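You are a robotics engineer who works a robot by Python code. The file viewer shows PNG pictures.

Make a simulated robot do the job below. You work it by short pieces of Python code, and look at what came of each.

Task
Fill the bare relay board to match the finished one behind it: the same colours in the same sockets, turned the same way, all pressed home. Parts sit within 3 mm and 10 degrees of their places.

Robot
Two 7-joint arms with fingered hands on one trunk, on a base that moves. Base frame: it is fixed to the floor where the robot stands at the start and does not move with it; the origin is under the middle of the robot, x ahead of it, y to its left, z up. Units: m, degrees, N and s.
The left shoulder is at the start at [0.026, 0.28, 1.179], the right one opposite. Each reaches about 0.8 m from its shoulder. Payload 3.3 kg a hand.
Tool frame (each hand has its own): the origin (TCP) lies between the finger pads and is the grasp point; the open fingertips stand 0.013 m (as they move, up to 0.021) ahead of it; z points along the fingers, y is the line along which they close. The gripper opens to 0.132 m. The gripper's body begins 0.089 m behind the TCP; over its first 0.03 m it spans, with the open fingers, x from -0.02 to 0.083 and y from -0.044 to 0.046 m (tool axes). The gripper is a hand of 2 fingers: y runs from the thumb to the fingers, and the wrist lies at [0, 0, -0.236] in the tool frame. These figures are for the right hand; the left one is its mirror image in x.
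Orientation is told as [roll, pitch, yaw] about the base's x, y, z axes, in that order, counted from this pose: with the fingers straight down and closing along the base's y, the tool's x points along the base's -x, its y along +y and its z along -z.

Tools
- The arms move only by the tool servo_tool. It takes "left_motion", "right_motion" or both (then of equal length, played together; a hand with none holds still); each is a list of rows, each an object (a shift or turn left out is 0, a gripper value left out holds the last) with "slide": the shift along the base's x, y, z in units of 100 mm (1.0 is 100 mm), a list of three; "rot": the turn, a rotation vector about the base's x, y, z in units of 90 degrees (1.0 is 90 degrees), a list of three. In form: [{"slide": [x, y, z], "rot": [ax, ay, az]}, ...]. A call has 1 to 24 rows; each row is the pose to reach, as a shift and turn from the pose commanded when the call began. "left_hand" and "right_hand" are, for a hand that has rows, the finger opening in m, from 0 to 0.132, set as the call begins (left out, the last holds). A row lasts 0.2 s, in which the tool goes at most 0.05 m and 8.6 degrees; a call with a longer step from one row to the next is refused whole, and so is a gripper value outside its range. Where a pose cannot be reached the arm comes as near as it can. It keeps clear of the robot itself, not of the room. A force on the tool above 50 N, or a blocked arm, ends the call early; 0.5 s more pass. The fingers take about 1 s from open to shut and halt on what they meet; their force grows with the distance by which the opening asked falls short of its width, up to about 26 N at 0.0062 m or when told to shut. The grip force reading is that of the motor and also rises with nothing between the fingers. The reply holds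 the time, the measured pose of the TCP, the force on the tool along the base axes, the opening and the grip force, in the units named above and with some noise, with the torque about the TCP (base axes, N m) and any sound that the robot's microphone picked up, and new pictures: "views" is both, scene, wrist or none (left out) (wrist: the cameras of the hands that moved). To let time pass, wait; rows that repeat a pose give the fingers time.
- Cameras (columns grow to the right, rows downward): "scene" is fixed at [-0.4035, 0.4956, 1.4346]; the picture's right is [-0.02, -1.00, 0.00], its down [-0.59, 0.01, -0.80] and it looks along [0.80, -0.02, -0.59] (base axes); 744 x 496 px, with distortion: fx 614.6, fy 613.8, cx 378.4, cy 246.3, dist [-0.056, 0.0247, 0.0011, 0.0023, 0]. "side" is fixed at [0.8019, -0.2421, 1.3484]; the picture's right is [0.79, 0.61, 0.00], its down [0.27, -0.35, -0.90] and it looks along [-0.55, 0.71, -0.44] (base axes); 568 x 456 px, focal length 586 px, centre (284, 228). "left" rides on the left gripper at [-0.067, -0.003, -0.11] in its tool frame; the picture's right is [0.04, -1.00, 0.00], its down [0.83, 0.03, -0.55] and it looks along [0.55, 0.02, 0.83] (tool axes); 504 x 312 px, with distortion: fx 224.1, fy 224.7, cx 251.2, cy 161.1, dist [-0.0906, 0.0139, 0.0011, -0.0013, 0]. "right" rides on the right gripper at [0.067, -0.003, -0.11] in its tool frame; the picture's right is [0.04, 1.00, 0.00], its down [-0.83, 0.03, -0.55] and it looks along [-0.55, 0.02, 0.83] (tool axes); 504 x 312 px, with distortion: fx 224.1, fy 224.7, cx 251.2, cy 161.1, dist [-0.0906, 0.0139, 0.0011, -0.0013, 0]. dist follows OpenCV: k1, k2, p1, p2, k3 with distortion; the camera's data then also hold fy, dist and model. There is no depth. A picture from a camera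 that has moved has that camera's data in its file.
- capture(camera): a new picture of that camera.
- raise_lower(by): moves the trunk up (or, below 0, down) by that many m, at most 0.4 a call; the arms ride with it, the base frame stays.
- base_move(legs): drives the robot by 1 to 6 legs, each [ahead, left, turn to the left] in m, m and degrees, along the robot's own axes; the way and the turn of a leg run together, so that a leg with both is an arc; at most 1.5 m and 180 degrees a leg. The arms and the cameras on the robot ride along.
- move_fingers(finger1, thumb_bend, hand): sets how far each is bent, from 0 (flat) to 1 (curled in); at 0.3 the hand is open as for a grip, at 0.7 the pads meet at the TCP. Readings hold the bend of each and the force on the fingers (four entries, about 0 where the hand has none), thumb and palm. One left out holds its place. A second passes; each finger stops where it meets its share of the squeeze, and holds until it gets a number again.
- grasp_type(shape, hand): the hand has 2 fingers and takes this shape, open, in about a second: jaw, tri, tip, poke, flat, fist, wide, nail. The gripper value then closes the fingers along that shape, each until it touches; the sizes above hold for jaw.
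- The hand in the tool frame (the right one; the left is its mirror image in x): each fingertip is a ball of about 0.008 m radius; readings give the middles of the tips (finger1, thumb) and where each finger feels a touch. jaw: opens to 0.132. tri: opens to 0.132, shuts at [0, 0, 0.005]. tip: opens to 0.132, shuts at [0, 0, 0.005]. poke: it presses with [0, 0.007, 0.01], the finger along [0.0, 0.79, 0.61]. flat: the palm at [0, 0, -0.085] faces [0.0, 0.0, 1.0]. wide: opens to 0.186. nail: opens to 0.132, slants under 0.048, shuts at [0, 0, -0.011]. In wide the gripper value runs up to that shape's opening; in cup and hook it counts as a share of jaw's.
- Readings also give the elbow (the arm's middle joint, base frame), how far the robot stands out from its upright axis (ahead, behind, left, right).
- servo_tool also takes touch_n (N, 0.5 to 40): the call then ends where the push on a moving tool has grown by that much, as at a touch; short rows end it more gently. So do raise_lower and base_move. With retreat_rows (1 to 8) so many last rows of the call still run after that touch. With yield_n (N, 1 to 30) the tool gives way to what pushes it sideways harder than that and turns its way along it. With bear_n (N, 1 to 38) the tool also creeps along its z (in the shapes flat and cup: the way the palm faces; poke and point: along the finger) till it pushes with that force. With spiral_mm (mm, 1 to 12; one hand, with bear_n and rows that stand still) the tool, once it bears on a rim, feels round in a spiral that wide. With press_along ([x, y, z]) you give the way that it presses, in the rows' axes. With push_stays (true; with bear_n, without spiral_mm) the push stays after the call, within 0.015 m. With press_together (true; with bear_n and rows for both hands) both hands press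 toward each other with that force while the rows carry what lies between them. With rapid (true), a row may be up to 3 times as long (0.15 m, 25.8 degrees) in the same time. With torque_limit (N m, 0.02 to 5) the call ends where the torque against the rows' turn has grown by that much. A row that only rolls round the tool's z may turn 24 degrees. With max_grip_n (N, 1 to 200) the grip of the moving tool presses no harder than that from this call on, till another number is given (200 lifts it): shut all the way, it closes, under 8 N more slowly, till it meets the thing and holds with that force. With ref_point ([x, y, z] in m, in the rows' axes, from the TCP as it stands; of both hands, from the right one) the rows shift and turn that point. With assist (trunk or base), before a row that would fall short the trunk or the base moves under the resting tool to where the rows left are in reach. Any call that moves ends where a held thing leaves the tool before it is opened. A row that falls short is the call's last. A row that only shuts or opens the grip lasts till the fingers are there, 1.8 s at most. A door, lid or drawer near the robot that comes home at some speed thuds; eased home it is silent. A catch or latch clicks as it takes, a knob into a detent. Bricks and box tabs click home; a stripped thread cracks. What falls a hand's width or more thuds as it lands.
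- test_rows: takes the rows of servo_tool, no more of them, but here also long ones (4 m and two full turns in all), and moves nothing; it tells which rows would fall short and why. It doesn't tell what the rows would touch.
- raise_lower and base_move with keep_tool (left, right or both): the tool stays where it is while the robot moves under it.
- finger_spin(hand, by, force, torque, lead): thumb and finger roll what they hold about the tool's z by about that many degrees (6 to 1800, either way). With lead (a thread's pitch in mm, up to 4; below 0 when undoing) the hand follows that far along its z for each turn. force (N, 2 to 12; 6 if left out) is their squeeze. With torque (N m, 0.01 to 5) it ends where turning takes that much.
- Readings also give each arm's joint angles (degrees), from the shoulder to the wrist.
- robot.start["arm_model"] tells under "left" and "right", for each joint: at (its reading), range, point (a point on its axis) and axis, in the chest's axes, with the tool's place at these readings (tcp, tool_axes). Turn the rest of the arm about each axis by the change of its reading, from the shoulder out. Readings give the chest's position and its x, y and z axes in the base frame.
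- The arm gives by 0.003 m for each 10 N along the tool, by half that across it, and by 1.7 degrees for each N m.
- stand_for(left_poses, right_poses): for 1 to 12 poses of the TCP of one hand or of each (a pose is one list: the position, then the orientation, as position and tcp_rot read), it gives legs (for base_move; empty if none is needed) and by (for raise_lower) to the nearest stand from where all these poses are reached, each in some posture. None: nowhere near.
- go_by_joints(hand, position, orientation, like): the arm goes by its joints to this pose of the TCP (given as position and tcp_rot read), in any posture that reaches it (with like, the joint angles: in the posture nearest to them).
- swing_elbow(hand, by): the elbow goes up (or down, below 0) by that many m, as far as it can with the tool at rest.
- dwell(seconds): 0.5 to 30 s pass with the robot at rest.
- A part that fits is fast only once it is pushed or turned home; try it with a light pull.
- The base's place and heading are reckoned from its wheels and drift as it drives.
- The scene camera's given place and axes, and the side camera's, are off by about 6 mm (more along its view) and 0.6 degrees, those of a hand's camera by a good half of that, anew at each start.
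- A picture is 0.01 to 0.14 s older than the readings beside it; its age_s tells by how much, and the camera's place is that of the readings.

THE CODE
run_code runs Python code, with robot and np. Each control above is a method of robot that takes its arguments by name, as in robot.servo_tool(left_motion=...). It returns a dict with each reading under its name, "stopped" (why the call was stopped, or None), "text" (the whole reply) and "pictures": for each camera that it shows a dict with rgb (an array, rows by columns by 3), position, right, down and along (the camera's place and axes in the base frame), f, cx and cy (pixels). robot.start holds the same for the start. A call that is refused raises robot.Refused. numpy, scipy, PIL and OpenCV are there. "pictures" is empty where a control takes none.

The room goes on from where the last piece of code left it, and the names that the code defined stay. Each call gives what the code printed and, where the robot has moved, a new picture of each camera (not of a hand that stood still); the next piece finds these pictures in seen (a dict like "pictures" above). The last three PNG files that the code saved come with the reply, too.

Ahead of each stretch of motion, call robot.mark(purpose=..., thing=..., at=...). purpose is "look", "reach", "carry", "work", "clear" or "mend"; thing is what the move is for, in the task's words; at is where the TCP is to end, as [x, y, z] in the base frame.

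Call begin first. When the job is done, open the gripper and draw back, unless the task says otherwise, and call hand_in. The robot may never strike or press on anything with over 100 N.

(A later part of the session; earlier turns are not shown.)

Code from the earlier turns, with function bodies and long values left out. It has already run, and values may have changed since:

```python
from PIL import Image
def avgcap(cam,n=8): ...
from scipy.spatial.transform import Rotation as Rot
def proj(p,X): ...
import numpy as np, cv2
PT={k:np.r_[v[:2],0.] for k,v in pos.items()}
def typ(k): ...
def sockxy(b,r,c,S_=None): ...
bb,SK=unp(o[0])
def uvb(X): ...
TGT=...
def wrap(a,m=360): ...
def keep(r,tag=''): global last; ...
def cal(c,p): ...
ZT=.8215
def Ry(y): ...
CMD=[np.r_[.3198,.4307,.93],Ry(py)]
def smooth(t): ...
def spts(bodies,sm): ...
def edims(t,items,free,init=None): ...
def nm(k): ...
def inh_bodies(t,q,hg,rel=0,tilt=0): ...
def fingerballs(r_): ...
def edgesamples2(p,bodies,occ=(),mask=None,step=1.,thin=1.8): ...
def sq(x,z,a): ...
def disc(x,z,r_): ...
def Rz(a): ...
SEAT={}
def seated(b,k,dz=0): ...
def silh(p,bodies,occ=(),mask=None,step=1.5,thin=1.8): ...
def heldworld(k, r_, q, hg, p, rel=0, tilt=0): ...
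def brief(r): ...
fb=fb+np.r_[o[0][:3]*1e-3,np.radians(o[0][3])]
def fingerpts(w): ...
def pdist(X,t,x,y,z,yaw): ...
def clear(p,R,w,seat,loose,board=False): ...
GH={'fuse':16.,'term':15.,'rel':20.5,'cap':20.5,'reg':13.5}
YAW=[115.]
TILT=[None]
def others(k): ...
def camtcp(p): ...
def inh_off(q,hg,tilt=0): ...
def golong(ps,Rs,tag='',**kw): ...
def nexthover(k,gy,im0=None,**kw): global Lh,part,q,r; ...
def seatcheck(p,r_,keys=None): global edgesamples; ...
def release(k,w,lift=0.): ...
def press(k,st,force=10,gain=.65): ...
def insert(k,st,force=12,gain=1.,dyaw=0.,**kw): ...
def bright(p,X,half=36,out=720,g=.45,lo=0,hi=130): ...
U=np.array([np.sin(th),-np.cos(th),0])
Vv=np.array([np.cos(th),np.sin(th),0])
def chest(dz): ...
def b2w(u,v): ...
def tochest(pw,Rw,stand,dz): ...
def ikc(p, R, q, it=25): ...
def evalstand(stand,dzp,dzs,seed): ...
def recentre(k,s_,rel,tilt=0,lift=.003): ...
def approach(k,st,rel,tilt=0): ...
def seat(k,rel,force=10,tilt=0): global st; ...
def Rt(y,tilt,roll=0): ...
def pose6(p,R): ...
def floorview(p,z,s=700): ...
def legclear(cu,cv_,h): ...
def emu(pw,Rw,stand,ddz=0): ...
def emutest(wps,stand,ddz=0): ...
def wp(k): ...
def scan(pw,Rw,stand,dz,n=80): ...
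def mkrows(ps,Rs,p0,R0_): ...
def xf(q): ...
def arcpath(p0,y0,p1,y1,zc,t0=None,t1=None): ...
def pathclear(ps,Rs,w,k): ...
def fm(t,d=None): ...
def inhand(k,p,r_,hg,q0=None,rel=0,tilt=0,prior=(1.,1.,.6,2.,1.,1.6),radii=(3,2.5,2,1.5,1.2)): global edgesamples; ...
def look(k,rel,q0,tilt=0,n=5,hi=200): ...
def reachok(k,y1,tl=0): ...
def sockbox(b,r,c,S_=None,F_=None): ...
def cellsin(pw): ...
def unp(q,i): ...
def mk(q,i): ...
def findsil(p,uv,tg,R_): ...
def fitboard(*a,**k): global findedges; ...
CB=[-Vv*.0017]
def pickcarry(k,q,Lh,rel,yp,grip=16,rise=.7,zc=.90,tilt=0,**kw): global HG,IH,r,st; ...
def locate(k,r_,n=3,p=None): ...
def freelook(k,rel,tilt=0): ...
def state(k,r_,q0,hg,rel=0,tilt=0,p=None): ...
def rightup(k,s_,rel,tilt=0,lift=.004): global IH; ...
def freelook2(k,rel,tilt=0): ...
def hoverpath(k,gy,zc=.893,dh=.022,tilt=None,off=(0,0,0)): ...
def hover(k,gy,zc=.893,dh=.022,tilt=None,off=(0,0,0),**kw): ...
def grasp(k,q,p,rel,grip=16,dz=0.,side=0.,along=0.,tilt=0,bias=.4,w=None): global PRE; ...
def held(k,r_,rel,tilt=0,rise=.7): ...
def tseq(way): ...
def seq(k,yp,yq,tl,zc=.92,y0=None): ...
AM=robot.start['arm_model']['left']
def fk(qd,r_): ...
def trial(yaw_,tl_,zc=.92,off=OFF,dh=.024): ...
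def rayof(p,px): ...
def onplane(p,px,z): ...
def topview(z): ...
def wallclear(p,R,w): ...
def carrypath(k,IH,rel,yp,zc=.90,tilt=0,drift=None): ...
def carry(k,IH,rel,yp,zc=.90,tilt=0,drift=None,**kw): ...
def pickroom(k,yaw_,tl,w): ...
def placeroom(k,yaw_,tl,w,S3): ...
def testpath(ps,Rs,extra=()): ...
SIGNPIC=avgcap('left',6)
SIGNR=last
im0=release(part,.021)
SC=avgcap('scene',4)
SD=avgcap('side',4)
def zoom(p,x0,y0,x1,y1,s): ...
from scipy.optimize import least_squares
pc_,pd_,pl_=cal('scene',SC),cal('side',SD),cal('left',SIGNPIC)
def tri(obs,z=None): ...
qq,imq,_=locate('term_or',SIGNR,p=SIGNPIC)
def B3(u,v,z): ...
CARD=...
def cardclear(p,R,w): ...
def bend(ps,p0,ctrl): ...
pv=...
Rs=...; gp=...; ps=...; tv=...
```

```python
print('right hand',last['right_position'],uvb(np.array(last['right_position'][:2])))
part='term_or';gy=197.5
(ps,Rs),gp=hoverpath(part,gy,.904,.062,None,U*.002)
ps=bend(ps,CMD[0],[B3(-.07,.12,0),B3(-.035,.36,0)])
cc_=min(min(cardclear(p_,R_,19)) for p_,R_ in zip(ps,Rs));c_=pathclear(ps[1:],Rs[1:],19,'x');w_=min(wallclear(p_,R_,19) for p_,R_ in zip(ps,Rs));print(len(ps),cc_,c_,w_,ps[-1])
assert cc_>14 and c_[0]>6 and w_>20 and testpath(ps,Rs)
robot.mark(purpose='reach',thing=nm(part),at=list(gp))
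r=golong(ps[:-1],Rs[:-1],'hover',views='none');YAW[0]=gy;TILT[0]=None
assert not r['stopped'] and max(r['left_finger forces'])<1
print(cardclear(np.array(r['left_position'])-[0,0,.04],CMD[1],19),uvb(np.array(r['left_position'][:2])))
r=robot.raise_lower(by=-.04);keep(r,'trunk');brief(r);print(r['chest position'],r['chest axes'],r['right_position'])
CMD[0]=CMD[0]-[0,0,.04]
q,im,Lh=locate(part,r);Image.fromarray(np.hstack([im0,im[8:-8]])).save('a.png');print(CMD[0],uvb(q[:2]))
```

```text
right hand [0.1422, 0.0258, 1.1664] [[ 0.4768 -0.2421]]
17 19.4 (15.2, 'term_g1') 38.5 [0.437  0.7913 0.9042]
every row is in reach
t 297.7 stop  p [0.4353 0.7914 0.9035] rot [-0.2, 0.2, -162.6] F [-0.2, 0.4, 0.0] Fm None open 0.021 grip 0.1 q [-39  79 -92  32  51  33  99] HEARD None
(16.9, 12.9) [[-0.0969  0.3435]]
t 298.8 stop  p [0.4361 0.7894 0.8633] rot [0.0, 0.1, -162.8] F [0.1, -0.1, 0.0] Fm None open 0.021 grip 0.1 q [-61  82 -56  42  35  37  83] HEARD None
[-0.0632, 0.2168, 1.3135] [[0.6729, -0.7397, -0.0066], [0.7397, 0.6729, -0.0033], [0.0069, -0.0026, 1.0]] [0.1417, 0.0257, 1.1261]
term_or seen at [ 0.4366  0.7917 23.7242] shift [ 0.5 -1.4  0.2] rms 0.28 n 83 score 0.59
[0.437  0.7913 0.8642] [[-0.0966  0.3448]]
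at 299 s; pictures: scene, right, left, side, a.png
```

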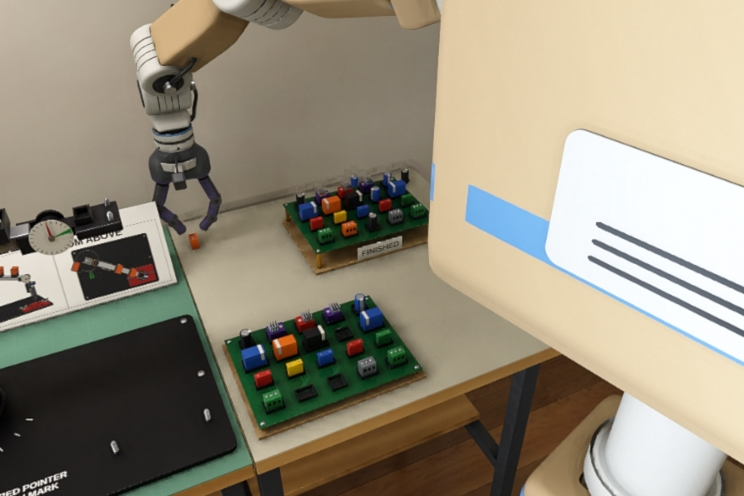

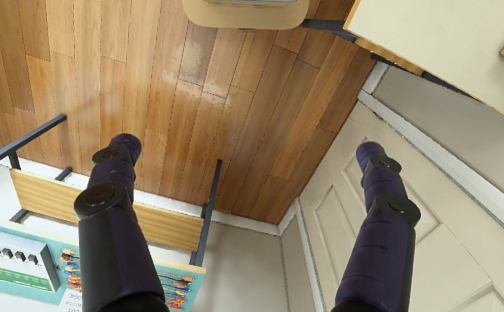

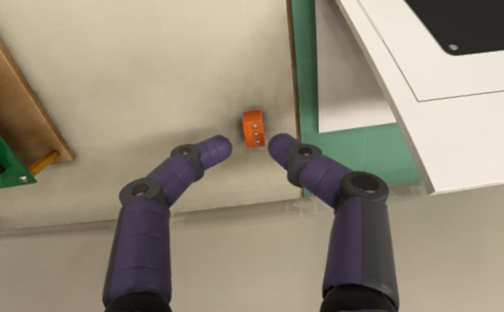

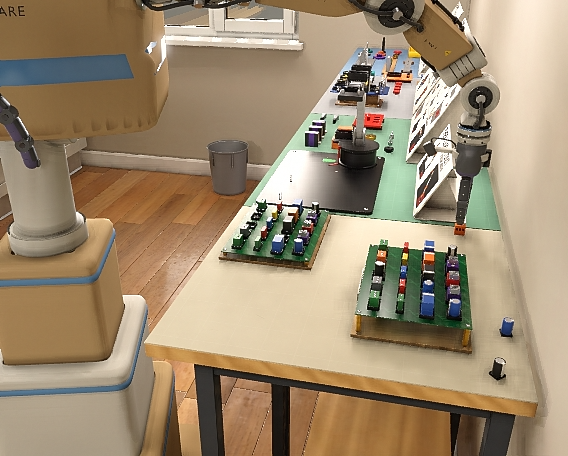

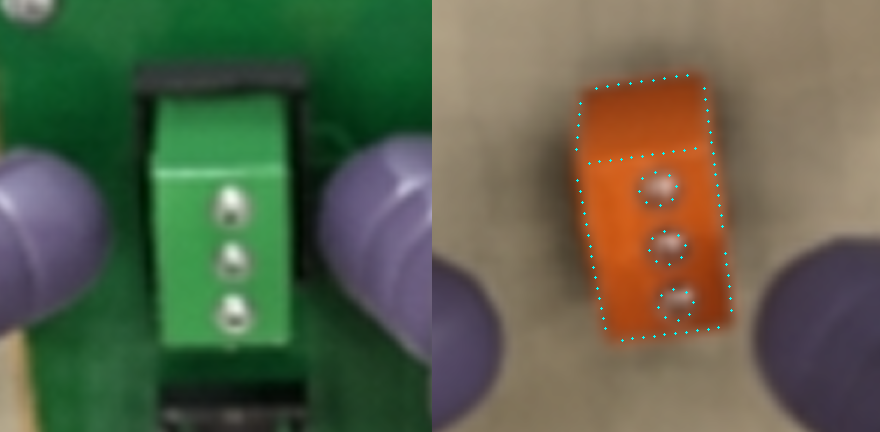

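```python
print('card corner px',proj(cal('left',Lh),B3(-.1432,.3199,.9396)))
REL=186;g_=np.r_[q[:2],ZT+.0203];print(cardclear(g_+U*.0015,Ry(197.7),21))
s_=sockxy(bb,0,1)
t_=tseq([(g_,197.7,0),(g_-[0,0,.004],197.7,0),([*q[:2],.895],197.7,0),(B3(-.06,.29,.895),180,0),(B3(-.045,.12,.895),145,0),([*s_,.895],109,0),([*s_,.868],109,0),([*s_,.852],109,0)]);print(t_)
assert 'every' in t_
r=grasp(part,q,Lh,REL,grip=16,along=-.8,side=.8);HG=GH['term']
if r is not None:
    G=avgcap('left',4);res=[]
    for dy in(0,-3,-6):
        o1,i1=inhand(part,G,r,HG,q0=np.r_[.8,.3,.9,0,0,dy],rel=REL,prior=(1,1,.6,2,1,3),radii=(4,3,2,1.5,1.2));print(dy,o1[0].round(1),round(o1[1],2),o1[2]);res.append((o1[1]/np.sqrt(o1[2]),o1[0],i1))
    _,IH,i1=min(res,key=lambda a:a[0]);Image.fromarray(i1).save('a.png');print(last['left_finger forces'])
```

```text
card corner px [[429.4627 202.4178]]
(20.3, 7.3)
every row is in reach
room (99.0, '') 38.9 shift [  0.3   1.8 -21.8] yaw 197.7 seen-CMD [-0.1 -2.6  0.3]
t 300.6 stop  p [0.437  0.7915 0.8413] rot [-0.1, 0.0, -162.8] F [0.3, 0.0, -0.3] Fm None open 0.021 grip 0.0 q [-51  78 -57  38  26  41  76] HEARD None
offset before closing [ 0.2 -0.9  0.1 -0.  -0.   0.9] e [-0.6 -0.1]
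t 301.9 stop  p [0.4369 0.7915 0.8412] rot [0.0, 0.1, -162.8] F [-0.1, 0.6, -0.2] Fm [-0.05, -0.15, -0.16] open 0.0113 grip 16.2 q [-51  78 -57  38  26  41  76] HEARD None
[[-0.0001, 0.0116, 0.0038], [0.0, -0.0137, 0.0033]] [[0.0, 0.006, 0.0043], [-0.0001, -0.0083, 0.0033]]
0 [ 0.1 -0.9  1.2 -1.1 -0.4 -1.2] 0.3 124
-3 [ 0.1 -0.8  1.2 -1.  -0.3 -1.8] 0.3 123
-6 [ 0.2 -0.8  1.2 -0.8 -0.3 -2.5] 0.31 124
[13.4, 0.1, 0.0, 0.1, 13.5, 0.1]
at 302 s; pictures: scene, left, side, a.png
```

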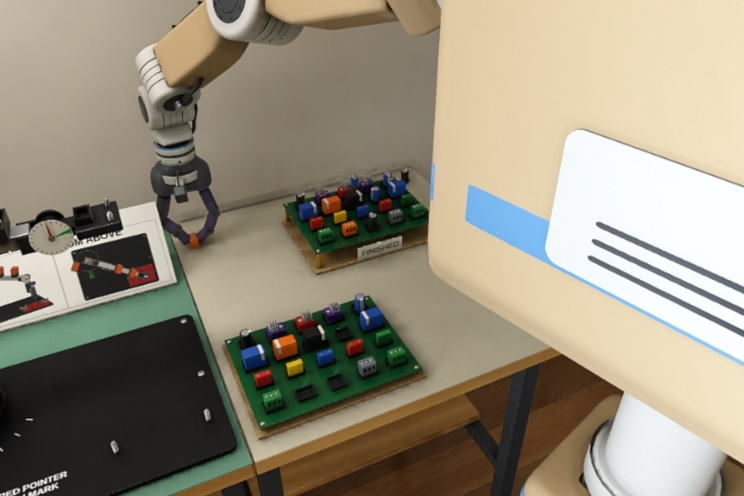

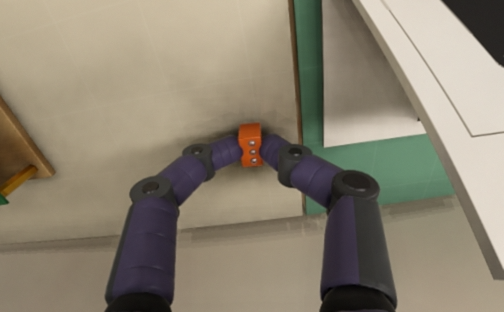

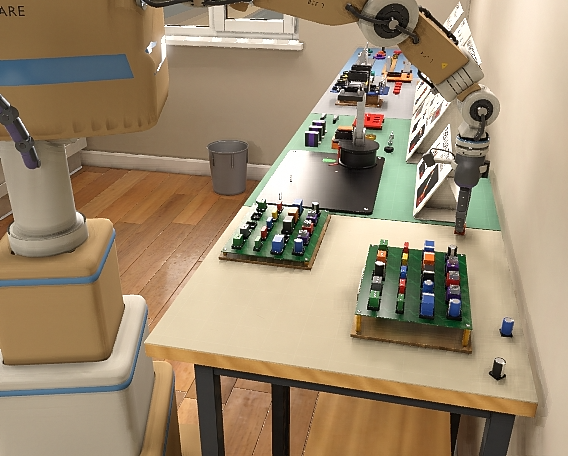

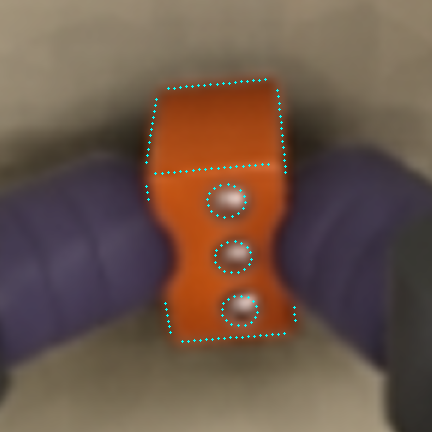

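```python
IH=np.array([.1,-.8,1.2,-1,-.3,-2.]);CB[0]=-U*.001
ps,Rs,y_,tv,tp=carrypath(part,IH,REL,114.6,.90,drift=U*.004)
a_=2;ps=ps[:a_]+bend(ps[a_:],ps[a_-1],[B3(-.035,.352,0),B3(-.04,.12,0)])
cc_=[min(cardclear(p_,R_,11)) for p_,R_ in zip(ps,Rs)];c_=pathclear(ps,Rs,11,part);w_=min(wallclear(p_,R_,11) for p_,R_ in zip(ps,Rs));print(len(ps),cc_[:8],c_,w_,y_,np.linalg.norm(np.diff(ps,axis=0),axis=1).max())
assert min(cc_)>7 and c_[0]>6 and w_>20 and testpath(ps,Rs)
robot.mark(purpose='carry',thing=nm(part),at=list(tp-[0,0,.011]))
r=golong(ps,Rs,'carry',views='wrist');YAW[0]=y_;TILT[0]=tv;assert not r['stopped']
st=state(part,r,IH,HG,rel=REL,p=avgcap('left',3));Image.fromarray(st['im']).save('a.png')
```

```text
20 [8.5, 19.7, 21.9, 24.3, 31.2, 49.6, 72.5, 97.7] (11.8, 'bare board') 38.0 110.83203875663443 0.03775099527870713
every row is in reach
t 306.6 stop  p [0.0928 0.5744 0.8677] rot [0.2, 0.2, 110.7] F [0.4, 0.2, 0.5] Fm [0.02, -0.11, -0.35] open 0.0112 grip 15.7 q [-51  68 -93 128  72 -31 -76] HEARD None
in hand [ 0.2 -0.8  1.5 -1.4 -1.6 -3.3] 0.27 137 | board [-0.61 -1.19 -0.77  0.24] 0.21 520 | err u,v,z mm [ 0.16 -0.01 12.06] yaw -1.4 lean u,v [ 1.1 -1.3]
   corrected err u,v,z [ 1.   -0.1  10.46]
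at 307 s; pictures: scene, left, side, a.png
```

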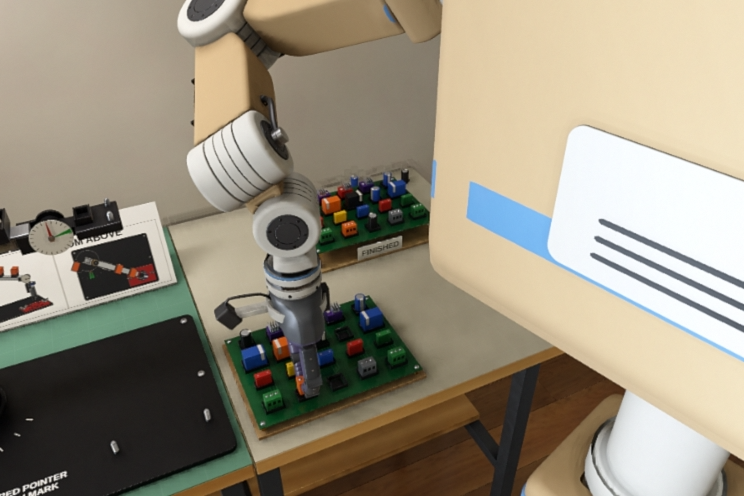

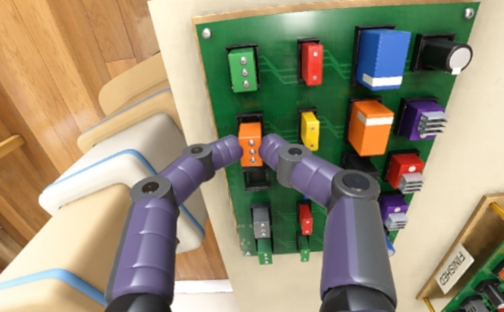

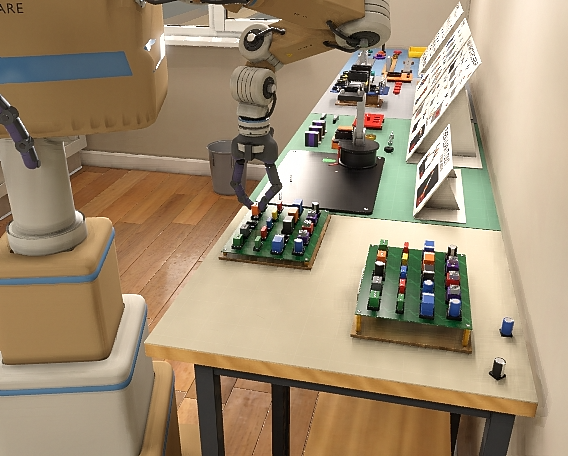

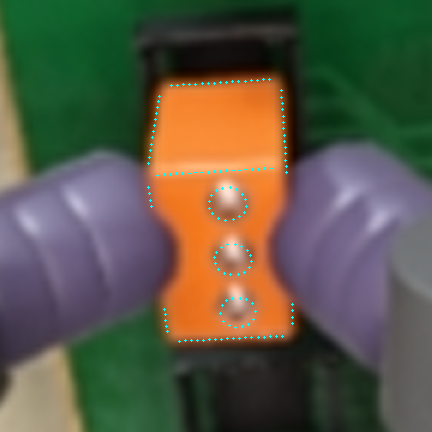

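```python
IH[5]=-3.5
ok=seat(part,REL,force=9);print(ok)
print(last['left_finger forces'],last.get('left_touch'))
```

```text
t 307.5 stop  p [0.0933 0.5748 0.867 ] rot [0.3, 0.2, 111.9] F [-0.9, 0.0, -0.4] Fm [-0.23, -0.06, -0.34] open 0.0112 grip 16.4 q [-51  68 -93 128  71 -31 -75] HEARD None
in hand [ 0.2 -0.8  1.5 -1.3 -1.7 -3.8] 0.27 137 | board [-0.57  0.21 -0.49  0.19] 0.22 517 | err u,v,z mm [-1.   -0.22 10.67] yaw -0.9 lean u,v [ 1.3 -1.2]
   corrected err u,v,z [-0.17 -0.3   9.07]
t 309.5 stop stopped in row 7 (left hand): the force on the tool changed  p [0.0926 0.575  0.8575] rot [-0.1, 0.3, 112.3] F [-0.5, -0.7, 2.8] Fm None open 0.0117 grip 15.3 q [-48  67 -95 126  71 -32 -73] HEARD snap
sank 9.2 of 9.1
True
[15.7, 0.0, 0.0, 0.0, 15.3, 0.0] [[0.0007, 0.0064, 0.0043], [0.0005, -0.0065, 0.0044]]
at 309 s; pictures: scene, left, side, a.png
```

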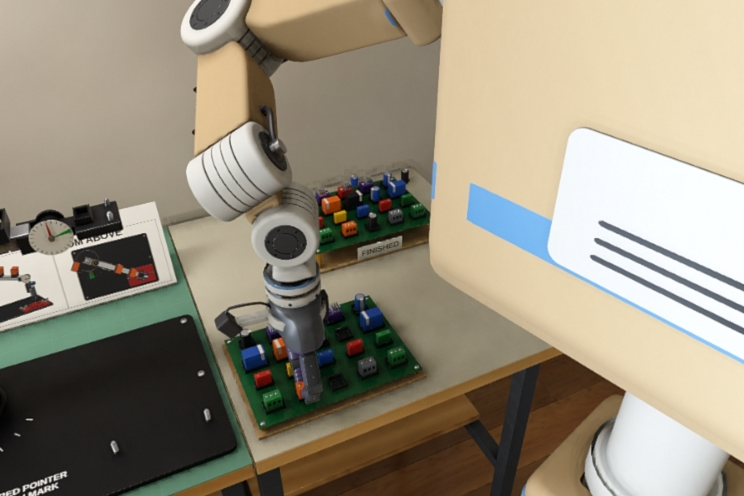

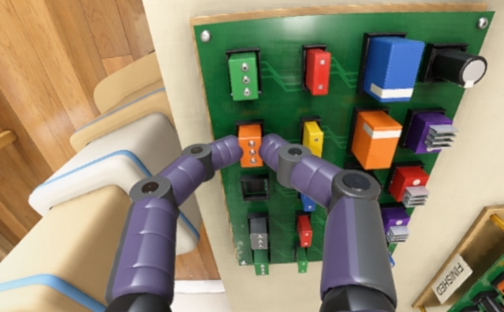

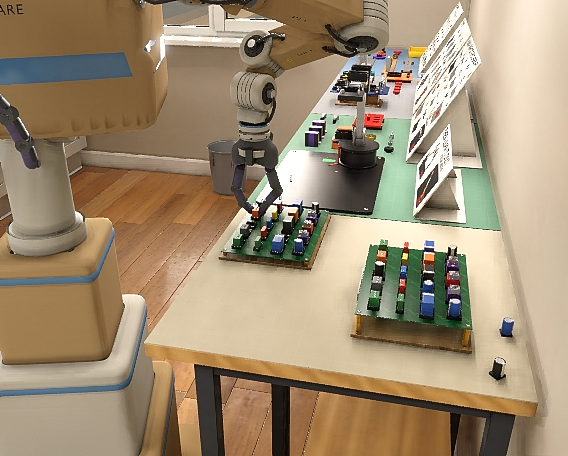

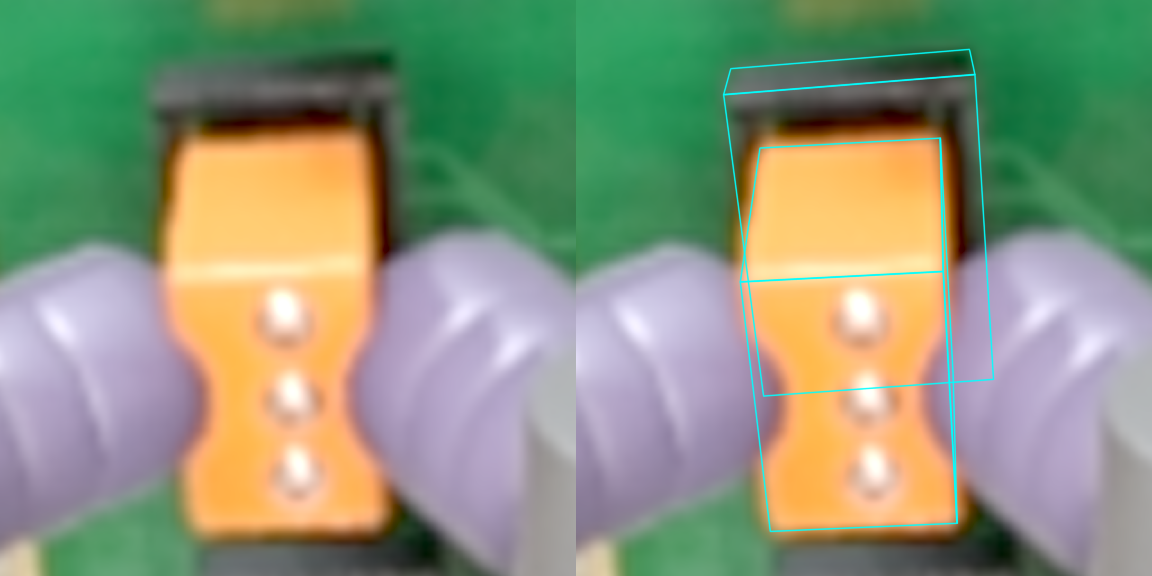

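```python
im0=release(part,.0215)
print(last['left_finger forces'],last.get('left_touch'))
k_='cap_b2'
for gy,tl in((178,13),(180,12),(182,10)):
    tv=Rz(gy)@[0,np.radians(tl),0]
    (ps,Rs),gp=hoverpath(k_,gy,.915,.024,tv,-Vv*.004)
    yq=wrap(np.degrees(bb[3])-90+TGT[k_][2]-(PT[k_][2]-gy)-180)+180
    print(gy,tl,len(ps),pathclear(ps[1:],Rs[1:],22,'x'),min(wallclear(p_,R_,22) for p_,R_ in zip(ps,Rs)),pickroom(k_,gy,tl,24),yq,placeroom(k_,yq,tl,21,list(TGT)))
    testpath(ps,Rs,[gp-[0,0,.003]])
    print(seq(k_,gy,yq,tl,.925))
```

```text
t 311.0 stop  p [0.0925 0.5753 0.8579] rot [-0.1, 0.3, 112.4] F [0.3, 0.1, -0.9] Fm None open 0.0202 grip 0.0 q [-48  67 -95 126  71 -32 -73] HEARD None
seats: fuse_g dz -0.2+-0.2 rms 0.29; reg_r dz -0.1+-0.1 rms 0.37; fuse_y dz 1.2+-0.2 rms 0.31; rel_b1 dz 0.4+-0.1 rms 0.31; cap_k1 dz 0.3+-0.0 rms 0.32; term_g2 dz 1.3+-0.1 rms 0.20; term_gy dz 1.0+-0.1 rms 0.36; reg_p2 dz 0.4+-0.2 rms 0.47; fuse_r2 dz 0.6+-0.2 rms 0.44; reg_p1 dz -0.1+-0.1 rms 0.43; fuse_r1 dz 1.0+-0.1 rms 0.39; fuse_bl dz 0.5+-0.2 rms 0.22; rel_or dz -0.0+-0.1 rms 0.38; term_g1 dz 1.5+-0.2 rms 0.39; term_or dz 1.5+-0.1 rms 0.31
[0.1, 0.0, 0.0, 0.0, 0.0, 0.1] None
178 13 22 (13.7, 'cap_b2') 14.2 ((24.3, 'finished board'), 11.0) 261.0169019882287 (4.8, 'reg_p2')
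left hand would fall short: row 20 (row 20: joint 1 at its end (1 is at the shoulder); short by 0.023 m and 0.0 degrees; another posture of the arm reaches the last pose; with assist the robot looks for a place from whic
left hand would fall short: row 6, 10, 11, 12 (row 6: joint 1 at its end (1 is at the shoulder); short by 0.019 m and 0.0 degrees; another posture of the arm reaches the last pose; with assist the robot looks for a place from which the rows are in reach)
180 12 22 (13.8, 'cap_b2') 15.1 ((25.9, 'finished board'), 11.9) 263.0169019882287 (4.0, 'reg_p2')
left hand would fall short: row 20 (row 20: joint 1 at its end (1 is at the shoulder); short by 0.026 m and 0.0 degrees; another posture of the arm reaches the last pose; with assist the robot looks for a place from whic
left hand would fall short: row 6, 10, 11, 12 (row 6: joint 1 at its end (1 is at the shoulder); short by 0.022 m and 0.0 degrees; another posture of the arm reaches the last pose; with assist the robot looks for a place from which the rows are in reach)
182 10 22 (13.8, 'cap_b2') 14.0 ((28.0, 'finished board'), 10.8) 265.0169019882287 (3.2, 'reg_p2')
left hand would fall short: row 20 (row 20: joint 1 at its end (1 is at the shoulder); short by 0.03 m and 0.0 degrees; another posture of the arm reaches the last pose; with assist the robot looks for a place from which
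left hand would fall short: row 6, 11, 12 (row 6: joint 1 at its end (1 is at the shoulder); short by 0.028 m and 0.0 degrees; another posture of the arm reaches the last pose; with assist the robot looks for a place from which the rows are in reach)
at 311 s; pictures: scene, left, side
```

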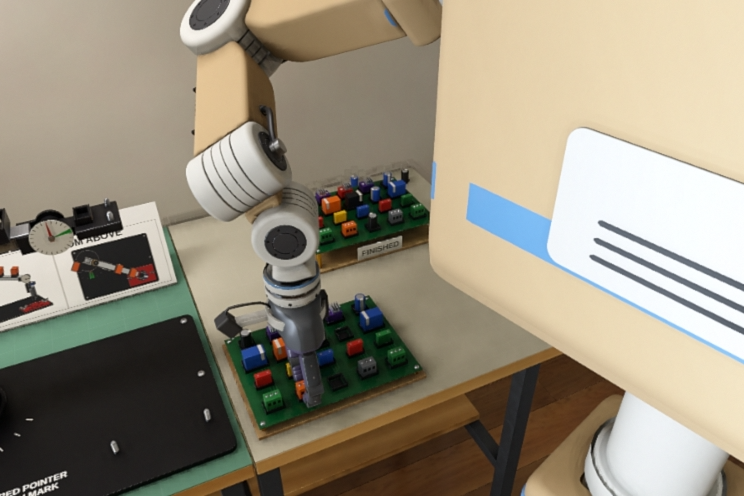

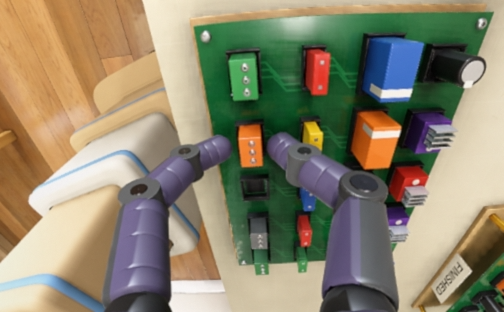

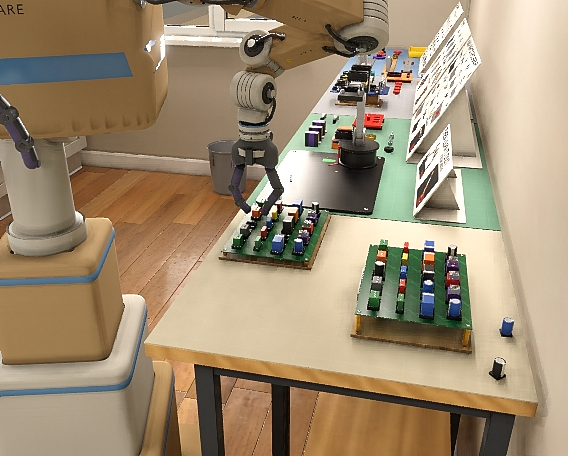

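```python
LIM=np.array(AM['range']);CP=np.array(last['chest position']);CA=np.array(last['chest axes']).T
def fkw(qd,dz=0):
    t,R,pts=fk(qd,None);return CA@t+CP+[0,0,dz],CA@R,[CA@p+CP+[0,0,dz] for p in pts]
q_now=np.array(last['left_joint angles']);t,R,pts=fkw(q_now);print(t,last['left_position'],pts[3],last['left_elbow'])
def family(p,Rg,dz,q0,j1s=(-64,-55,-45,-35,-25,-15,-5,5,15,30)):
    out=[]
    for j1 in j1s:
        def f(x):
            t,R,_=fkw(np.r_[j1,x],dz);return np.r_[(t-p)*1e3,Rot.from_matrix(R@Rg.T).as_rotvec()*200]
        s=least_squares(f,np.clip(q0[1:],LIM[1:,0]+1,LIM[1:,1]-1),bounds=(LIM[1:,0],LIM[1:,1]))
        if s.cost<1: out.append('   %s elbow z %.3f'%(np.r_[j1,s.x].round(0).astype(int),fkw(np.r_[j1,s.x],dz)[2][3][2]))
    return '\n'.join(out)
poses={'b2 pick':(np.r_[PT['cap_b2'][:2],.848],Rt(180,12),[0,90,-90,70,0,20,50]),'b2 place':(np.r_[sockxy(bb,2,3),.864],Rt(263,12),[0,90,-100,130,20,-30,100]),'b2 over':(np.r_[sockxy(bb,2,3),.90],Rt(263,12),[0,90,-100,130,20,-30,100]),
 'k2 pick':(np.r_[PT['cap_k2'][:2],.848],Rt(204,8),[0,90,-90,70,0,20,70]),'k2 place':(np.r_[sockxy(bb,0,2),.864],Rt(254,8),[0,90,-100,130,20,-30,100]),'k2 over':(np.r_[sockxy(bb,0,2),.90],Rt(254,8),[0,90,-100,130,20,-30,100])}
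for n_,(p_,R_,q0_) in poses.items():
    for dz_ in(0,.042): print(n_,dz_);print(family(p_,R_,dz_,np.array(q0_,float)))
```

```text
[0.0899 0.5759 0.8566] [0.0925, 0.5753, 0.8579] [0.2691 0.6425 1.2242] [0.2686, 0.6431, 1.2236]
b2 pick 0
   [  5  74 -23  54 -55  -6  14] elbow z 1.229
   [ 15  78 -44  57 -49   1  22] elbow z 1.245
   [ 30  81 -67  59 -43   5  29] elbow z 1.257
b2 pick 0.042
   [  5  50  32  38 -55 -45 -35] elbow z 1.185
   [ 15  67 -34  41 -50  -3   8] elbow z 1.242
   [ 30  73 -71  48 -39   8  26] elbow z 1.265
b2 place 0
   [-64  85 -37 141   9 -62 120] elbow z 1.278
   [-55  86 -47 141  11 -62 120] elbow z 1.277
   [-45  87 -58 141  12 -62 120] elbow z 1.276
   [-35  87 -69 141  13 -62 120] elbow z 1.275
   [-25  87 -79 141  14 -62 119] elbow z 1.274
   [-15  87 -90 141  15 -62 119] elbow z 1.274
   [  -5   87 -100  141   16  -62  119] elbow z 1.273
   [   5   87 -111  141   17  -62  119] elbow z 1.272
   [  15   86 -121  141   18  -62  119] elbow z 1.271
   [  30   86 -138  141   20  -62  118] elbow z 1.269
b2 place 0.042
   [-64  72 -25 132 -10 -60 122] elbow z 1.290
   [-55  76 -37 132  -6 -60 124] elbow z 1.289
   [-45  78 -49 132  -3 -60 126] elbow z 1.288
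   [-35  79 -61 132  -1 -60 127] elbow z 1.286
   [-25  80 -72 132   1 -60 128] elbow z 1.285
   [-15  81 -84 132   2 -60 129] elbow z 1.284
   [ -5  81 -95 132   4 -60 129] elbow z 1.283
   [   5   80 -106  132    5  -60  130] elbow z 1.282
   [  15   80 -117  132    7  -60  131] elbow z 1.280
   [  30   78 -135  132   10  -60  132] elbow z 1.276
b2 over 0

b2 over 0.042
   [-64  84 -35 140   5 -62 122] elbow z 1.316
   [-55  85 -45 140   7 -62 122] elbow z 1.315
   [-45  85 -56 140   9 -62 122] elbow z 1.314
   [-35  86 -67 140  10 -62 122] elbow z 1.313
   [-25  86 -78 140  11 -62 121] elbow z 1.312
   [-15  86 -88 140  12 -62 121] elbow z 1.311
   [ -5  86 -99 140  13 -62 121] elbow z 1.311
   [   5   86 -110  140   14  -62  121] elbow z 1.310
   [  15   86 -120  140   16  -62  121] elbow z 1.309
   [  30   84 -137  140   18  -62  121] elbow z 1.307
k2 pick 0
   [ 30  49  12  33 -62 -58   3] elbow z 1.169
k2 pick 0.042
   [ 30  45  15  26 -45 -57 -15] elbow z 1.196
k2 place 0
   [-64  55 -64 139  76 -50  38] elbow z 1.224
   [-55  57 -76 139  83 -50  38] elbow z 1.207
k2 place 0.042
   [-64  54 -54 129  55 -52  54] elbow z 1.260
   [-55  57 -67 129  61 -53  56] elbow z 1.246
   [-45  59 -80 129  68 -54  57] elbow z 1.232
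   [-35  59 -94 129  73 -55  59] elbow z 1.218
   [ -25   59 -107  128   79  -56   60] elbow z 1.204
   [ -15   57 -120  128   84  -57   63] elbow z 1.190
k2 over 0

k2 over 0.042
   [-64  55 -63 138  73 -50  40] elbow z 1.265
   [-55  57 -75 138  80 -51  40] elbow z 1.249
at 311 s; pictures: none, as the robot has not moved
```

```python
def trip(k,p0,y0,t0,gy,tl,zo=.912,zb=.925,ze=.90):
    p=PT[k][:2];s=sockxy(bb,*TGT[k][:2]);g=ZT+(GH[typ(k)]+5.3)*1e-3;yq=wrap(np.degrees(bb[3])-90+TGT[k][2]-(PT[k][2]-gy)-180)+180;w=[]
    for a in(.25,.5,.75,1): w.append(([*(p0[:2]+(p-p0[:2])*a),zo],y0+(gy-y0)*a,t0+(tl-t0)*a))
    w+=[([*p,g-.002],gy,tl),([*p,zb],gy,tl)]
    for a,z_ in((.3,zb),(.6,zb),(.8,(zb+ze)/2),(1,ze-.005)): w.append(([*(p+(s-p)*a),z_],gy+(yq-gy)*a,tl))
    w+=[([*s,g+.012],yq,tl)]
    return w,yq
for DZ in(.04,.06):
  for gy,tl,gy2,tl2 in((180,11,204,10),(178,13,204,12),(180,11,190,12)):
    w1,y1=trip('cap_b2',CMD[0],YAW[0],0,gy,tl);pe=np.array(w1[-1][0]);w2,y2=trip('cap_k2',pe,y1,tl,gy2,tl2)
    w=w1+[([*pe[:2],.895],y1,tl)]+w2
    print(DZ,gy,tl,gy2,tl2,round(y1),round(y2),tseq([(np.array(a)-[0,0,DZ],b,c) for a,b,c in w]))
```

```text
0.04 180 11 204 10 263 254 every row is in reach
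0.04 178 13 204 12 261 254 every row is in reach
0.04 180 11 190 12 263 240 every row is in reach
0.06 180 11 204 10 263 254 every row is in reach
0.06 178 13 204 12 261 254 every row is in reach
0.06 180 11 190 12 263 240 every row is in reach
at 311 s; pictures: scene, side
```

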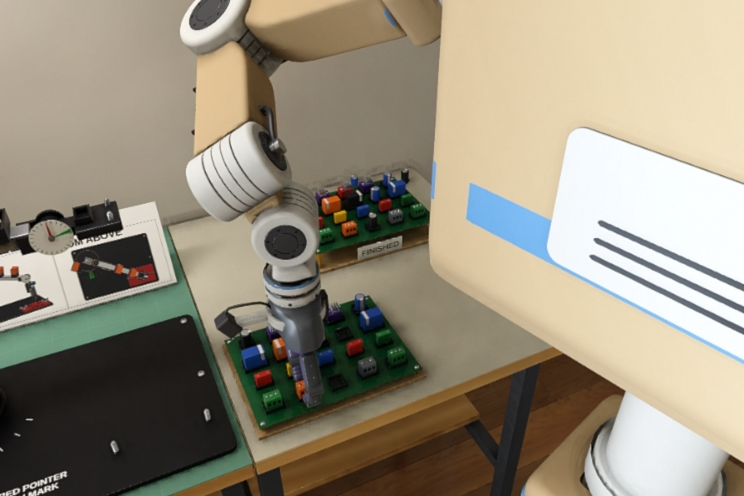

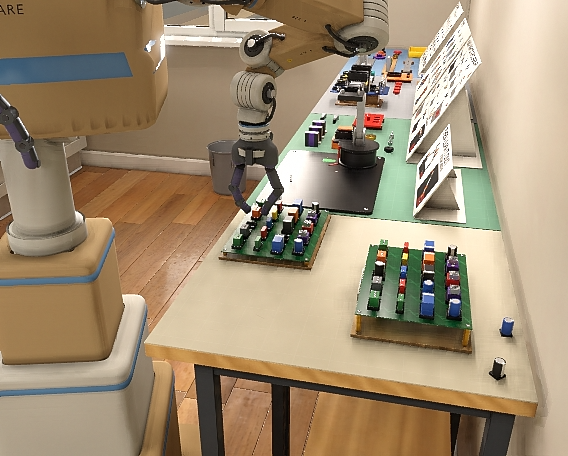

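```python
part='cap_b2';gy,tl=180,12
robot.mark(purpose='clear',thing=nm('term_or'),at=list(CMD[0]+[0,0,.05]))
r=robot.raise_lower(by=.05);keep(r,'trunk');brief(r);CMD[0]=CMD[0]+[0,0,.05];print(r['chest position'],CMD[0])
assert not r.get('heard') and np.linalg.norm(CMD[0]-r['left_position'])<.005
tv=Rz(gy)@[0,np.radians(tl),0];OFF=-Vv*.005
(ps,Rs),gp=hoverpath(part,gy,.914,.025,tv,OFF)
c_=pathclear(ps,Rs,24,'x');w_=min(wallclear(p_,R_,24) for p_,R_ in zip(ps,Rs));print(len(ps),c_,w_)
assert c_[0]>9 and w_>13 and testpath(ps,Rs,[gp-[0,0,.003]])
nexthover(part,gy,im0,zc=.914,dh=.025,tilt=tv,off=OFF,left_hand=.024)
print(uvb(q[:2]),uvb(np.array(last['left_position'][:2])))
```

```text
t 312.1 stop  p [0.0925 0.5746 0.9058] rot [0.2, 0.2, 112.4] F [1.4, -0.6, 0.7] Fm None open 0.0196 grip 0.1 q [-61  66 -78 126  64 -31 -73] HEARD None
[-0.0656, 0.217, 1.3681] [0.0925 0.5753 0.9079]
21 (14.7, 'F:rel_or') 15.9
every row is in reach
t 317.1 stop  p [0.619  0.5198 0.8719] rot [0.2, 12.2, 179.8] F [-0.8, 0.3, 0.1] Fm [-0.09, -0.02, 0.06] open 0.0211 grip 0.1 q [  3  72 -25  54 -50  -6  14] HEARD None
cap_b2 seen at [ 0.6231  0.5215 30.8703] shift [-0.3 -1.4 -0.9] rms 0.26 n 115 score 0.59
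[[0.2267 0.4017]] [[0.2265 0.3973]]
at 317 s; pictures: scene, right, left, side, a.png
```

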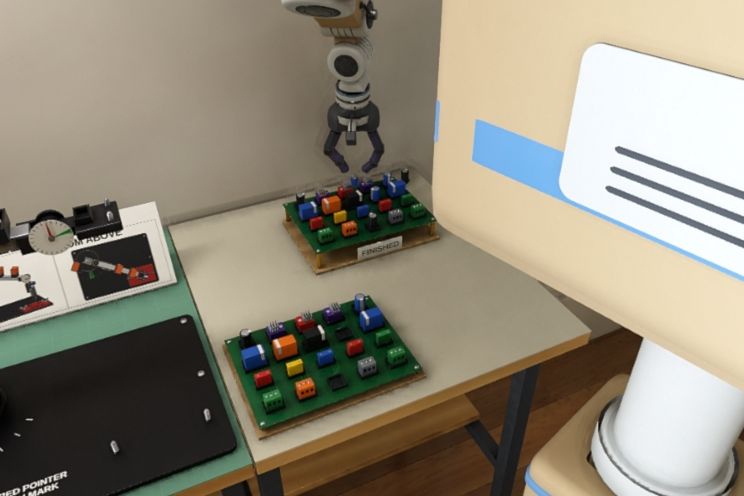

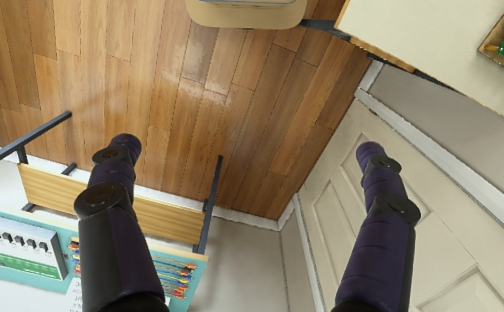

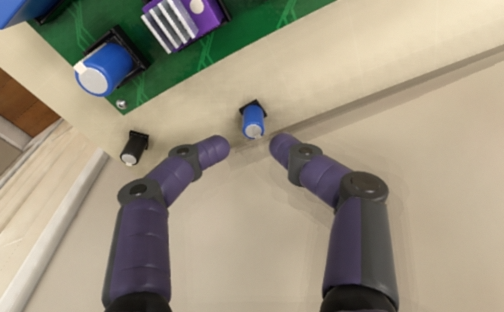

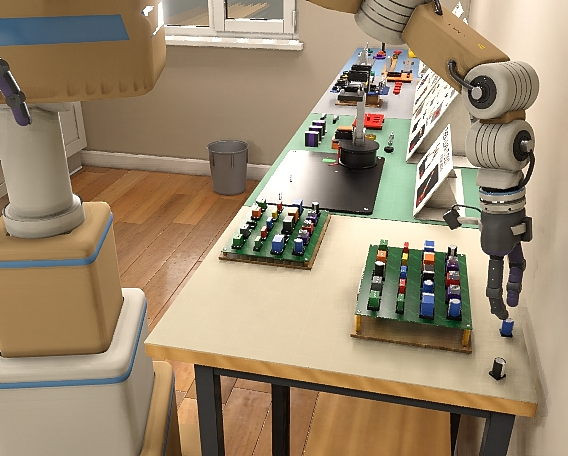

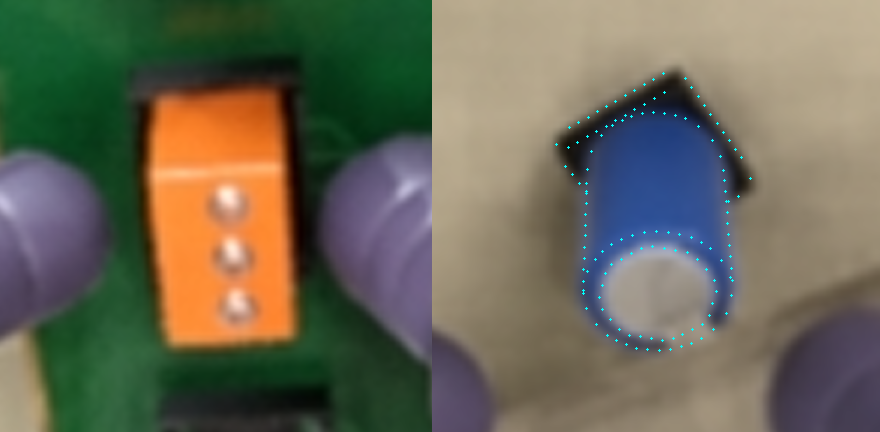

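```python
qk,imk,_=locate('cap_k2',last,p=Lh);Image.fromarray(imk).save('b.png')
REL=float(wrap(q[2]-180));TL=12;print(REL)
r=grasp(part,q,Lh,REL,grip=16,tilt=TL);HG=GH['cap']
if r is not None:
    IH,im=held(part,r,REL,rise=.7,tilt=TL);Image.fromarray(im).save('a.png');print(last['left_finger forces'])
```

```text
cap_k2 seen at [  0.6459   0.4227 -24.4473] shift [-0.7 -1.1  0.8] rms 0.3 n 95 score 0.51
-149.1296796729763
room (25.0, 'finished board') 13.5 shift [  3.3   2.2 -25. ] yaw 180.0 seen-CMD [-0.8 -1.8  0.4]
t 318.1 stop  p [0.6212 0.5239 0.8466] rot [0.2, 12.2, 179.8] F [0.6, 0.6, -0.6] Fm None open 0.0211 grip 0.1 q [ 10  67 -29  43 -49  -5   7] HEARD None
offset before closing [-1.2  0.8 -0.   0.   0.1 -0. ] e [-0.1  0.8]
t 319.4 stop  p [0.6211 0.5238 0.8466] rot [0.2, 12.2, 179.8] F [-0.3, 0.6, 0.5] Fm [-0.21, -0.01, -0.14] open 0.0086 grip 14.7 q [ 10  67 -29  43 -49  -5   7] HEARD None
[[0.0005, 0.0132, 0.0049], [-0.0004, -0.012, 0.0039]] [[0.0007, 0.0081, 0.0056], [0.0015, -0.0066, 0.0047]]
before [-1.2  0.8 -0.   0.   0.1  0.1] 0.32 212
held   [-1.7  0.7  0.6 -0.5  0.8  0. ] 0.28 161
[13.7, 0.1, 0.0, 0.0, 13.6, 0.0]
at 319 s; pictures: scene, left, side, b.png, a.png
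```

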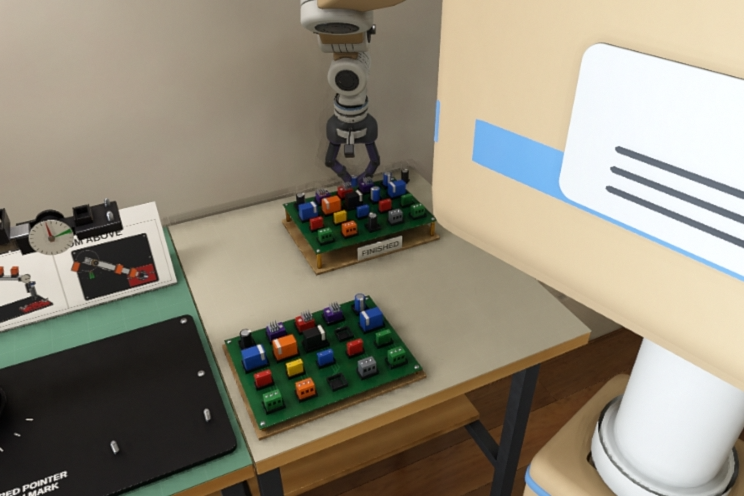

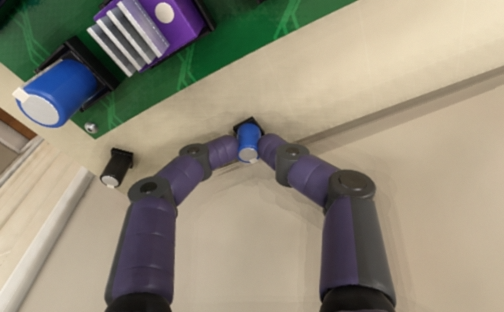

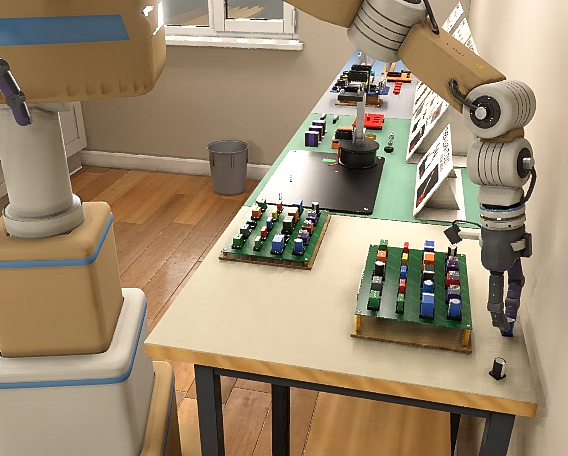

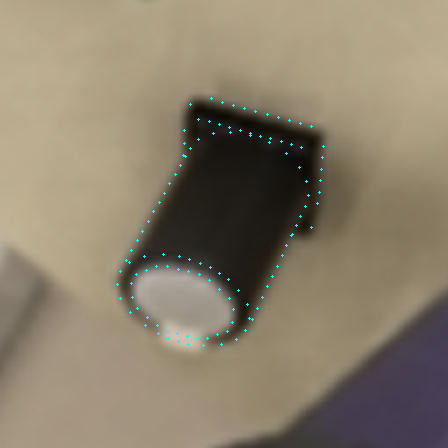

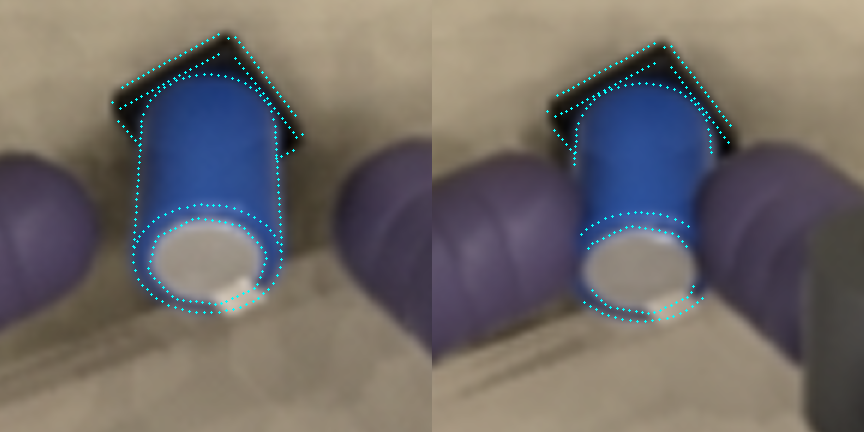

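```python
def heldclear(k,p,R,rel,tilt):
    V=np.vstack([V_ for V_,F_ in inh_bodies(typ(k),IH,HG,rel,tilt)[:2]]);X=V@R.T+p;by=np.degrees(bb[3])-90;out=[]
    for k_ in SEAT: out.append((pdist(X,typ(k_),*sockxy(bb,*TGT[k_][:2]),bb[2]+.0005,by+TGT[k_][2]).min()*1e3,k_))
    for k_ in TGT: out.append((pdist(X,typ(k_),*sockxy(fb,*TGT[k_][:2]),fb[2]+.0005,by+TGT[k_][2]).min()*1e3,'F:'+k_))
    out.append((pdist(X,'fboard',*fb[:2],ZT,by).min()*1e3,'fboard'));m=min(out);return round(float(m[0]),1),m[1]
def capcarry(k,yp,zb=.925,ze=.898):
    ps,Rs,y_,tv,tp=carrypath(k,IH,REL,yp,zb,TL,drift=-Vv*.008)
    pe,_,_,_,_=carrypath(k,IH,REL,yp,ze,TL,drift=-Vv*.008)
    n=len(ps)-2
    for i in range(n):
        v_=uvb(ps[i][:2])[0,1]
        if v_<.2:
            ztop=ze+(zb-ze)*smooth((v_-.07)/.12);ps[i][2]=ztop+(tp[2]-ze)*(1-smooth((n-i-1)/3.))
    return ps,Rs,y_,tv,tp
CB[0]=np.zeros(3)
ps,Rs,y_,tv,tp=capcarry(part,263)
pv=CMD[0]
for p_,R_ in zip(ps,Rs): print((uvb(p_[:2])*1e3).round(0),round(p_[2],4),round(np.linalg.norm(p_-pv),3),clear(p_,R_,13,list(SEAT),['cap_k2'],True),heldclear(part,p_,R_,REL,TL),wallclear(p_,R_,13));pv=p_
print(y_);okp=testpath(ps,Rs,[tp-[0,0,.016]])
good=okp and pathclear(ps,Rs,13,part)[0]>6 and min(heldclear(part,p_,R_,REL,TL)[0] for p_,R_ in zip(ps,Rs))>7 and min(wallclear(p_,R_,13) for p_,R_ in zip(ps,Rs))>8
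if good:
    robot.mark(purpose='carry',thing=nm(part),at=list(tp-[0,0,.011]))
    r=golong(ps,Rs,'carry',views='wrist');YAW[0]=y_;TILT[0]=tv;assert not r['stopped']
    st=state(part,r,IH,HG,rel=REL,tilt=TL,p=avgcap('left',4));Image.fromarray(st['im']).save('a.png')
```

```text
[[225. 398.]] 0.8623 0.015 (29.7, 'finished board') (45.0, 'fboard') 15.8
[[225. 395.]] 0.8928 0.031 (42.3, 'finished board') (42.3, 'fboard') 19.0
[[222. 388.]] 0.9193 0.028 (52.9, 'F:cap_b1') (47.0, 'fboard') 27.2
[[213. 370.]] 0.925 0.021 (43.2, 'F:reg_p2') (36.7, 'F:reg_p2') 47.2
[[199. 340.]] 0.925 0.033 (28.5, 'F:reg_p2') (17.5, 'F:reg_p2') 80.8
[[183. 306.]] 0.925 0.037 (27.7, 'F:reg_r') (14.8, 'F:rel_k') 117.9
[[167. 273.]] 0.925 0.037 (25.0, 'F:rel_k') (13.1, 'F:rel_k') 149.7
[[150. 239.]] 0.925 0.037 (29.9, 'F:fuse_bl') (18.4, 'F:fuse_y') 181.5
[[134. 206.]] 0.925 0.037 (29.1, 'F:cap_k2') (19.0, 'F:term_or') 209.2
[[118. 172.]] 0.9234 0.037 (35.3, 'F:term_or') (25.2, 'F:term_or') 237.5
[[102. 138.]] 0.9143 0.038 (51.2, 'finished board') (43.1, 'fboard') 266.4
[[ 86. 105.]] 0.9035 0.039 (40.0, 'cap_b1') (35.7, 'cap_b1') 296.2
[[69. 71.]] 0.898 0.038 (24.7, 'reg_p2') (10.6, 'cap_b1') 326.7
[[55. 42.]] 0.898 0.033 (24.3, 'cap_b1') (12.2, 'reg_p2') 354.2
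[[46. 24.]] 0.898 0.02 (26.5, 'reg_p2') (20.3, 'rel_b2') 370.4
[[43. 18.]] 0.8919 0.009 (22.9, 'rel_b2') (21.0, 'rel_b2') 375.8
[[43. 18.]] 0.8805 0.011 (15.7, 'rel_b2') (20.7, 'rel_b2') 375.8
[[43. 18.]] 0.8744 0.006 (12.4, 'reg_p2') (20.7, 'rel_b2') 375.8
[[43. 18.]] 0.8744 0.0 (12.4, 'reg_p2') (20.7, 'rel_b2') 375.8
[[43. 18.]] 0.8744 0.0 (12.4, 'reg_p2') (20.7, 'rel_b2') 375.8
263.9177946859791
every row is in reach
t 324.1 stop  p [0.1987 0.5277 0.8739] rot [-0.3, 12.2, -96.3] F [1.2, 0.5, -0.1] Fm [0.27, 0.37, 0.04] open 0.0081 grip 16.3 q [-28  80 -68 132  -2 -61 130] HEARD None
in hand [-2.6  0.4  1.1 -0.9 -0.   0.2] 0.28 144 | board [-0.05 -0.03 -0.31  0.07] 0.24 443 | err u,v,z mm [-0.21  0.38 12.5 ] yaw -0.0 lean u,v [0.9 1. ]
   corrected err u,v,z [-1.26  1.06 10.9 ]
at 324 s; pictures: scene, left, side, a.png
```

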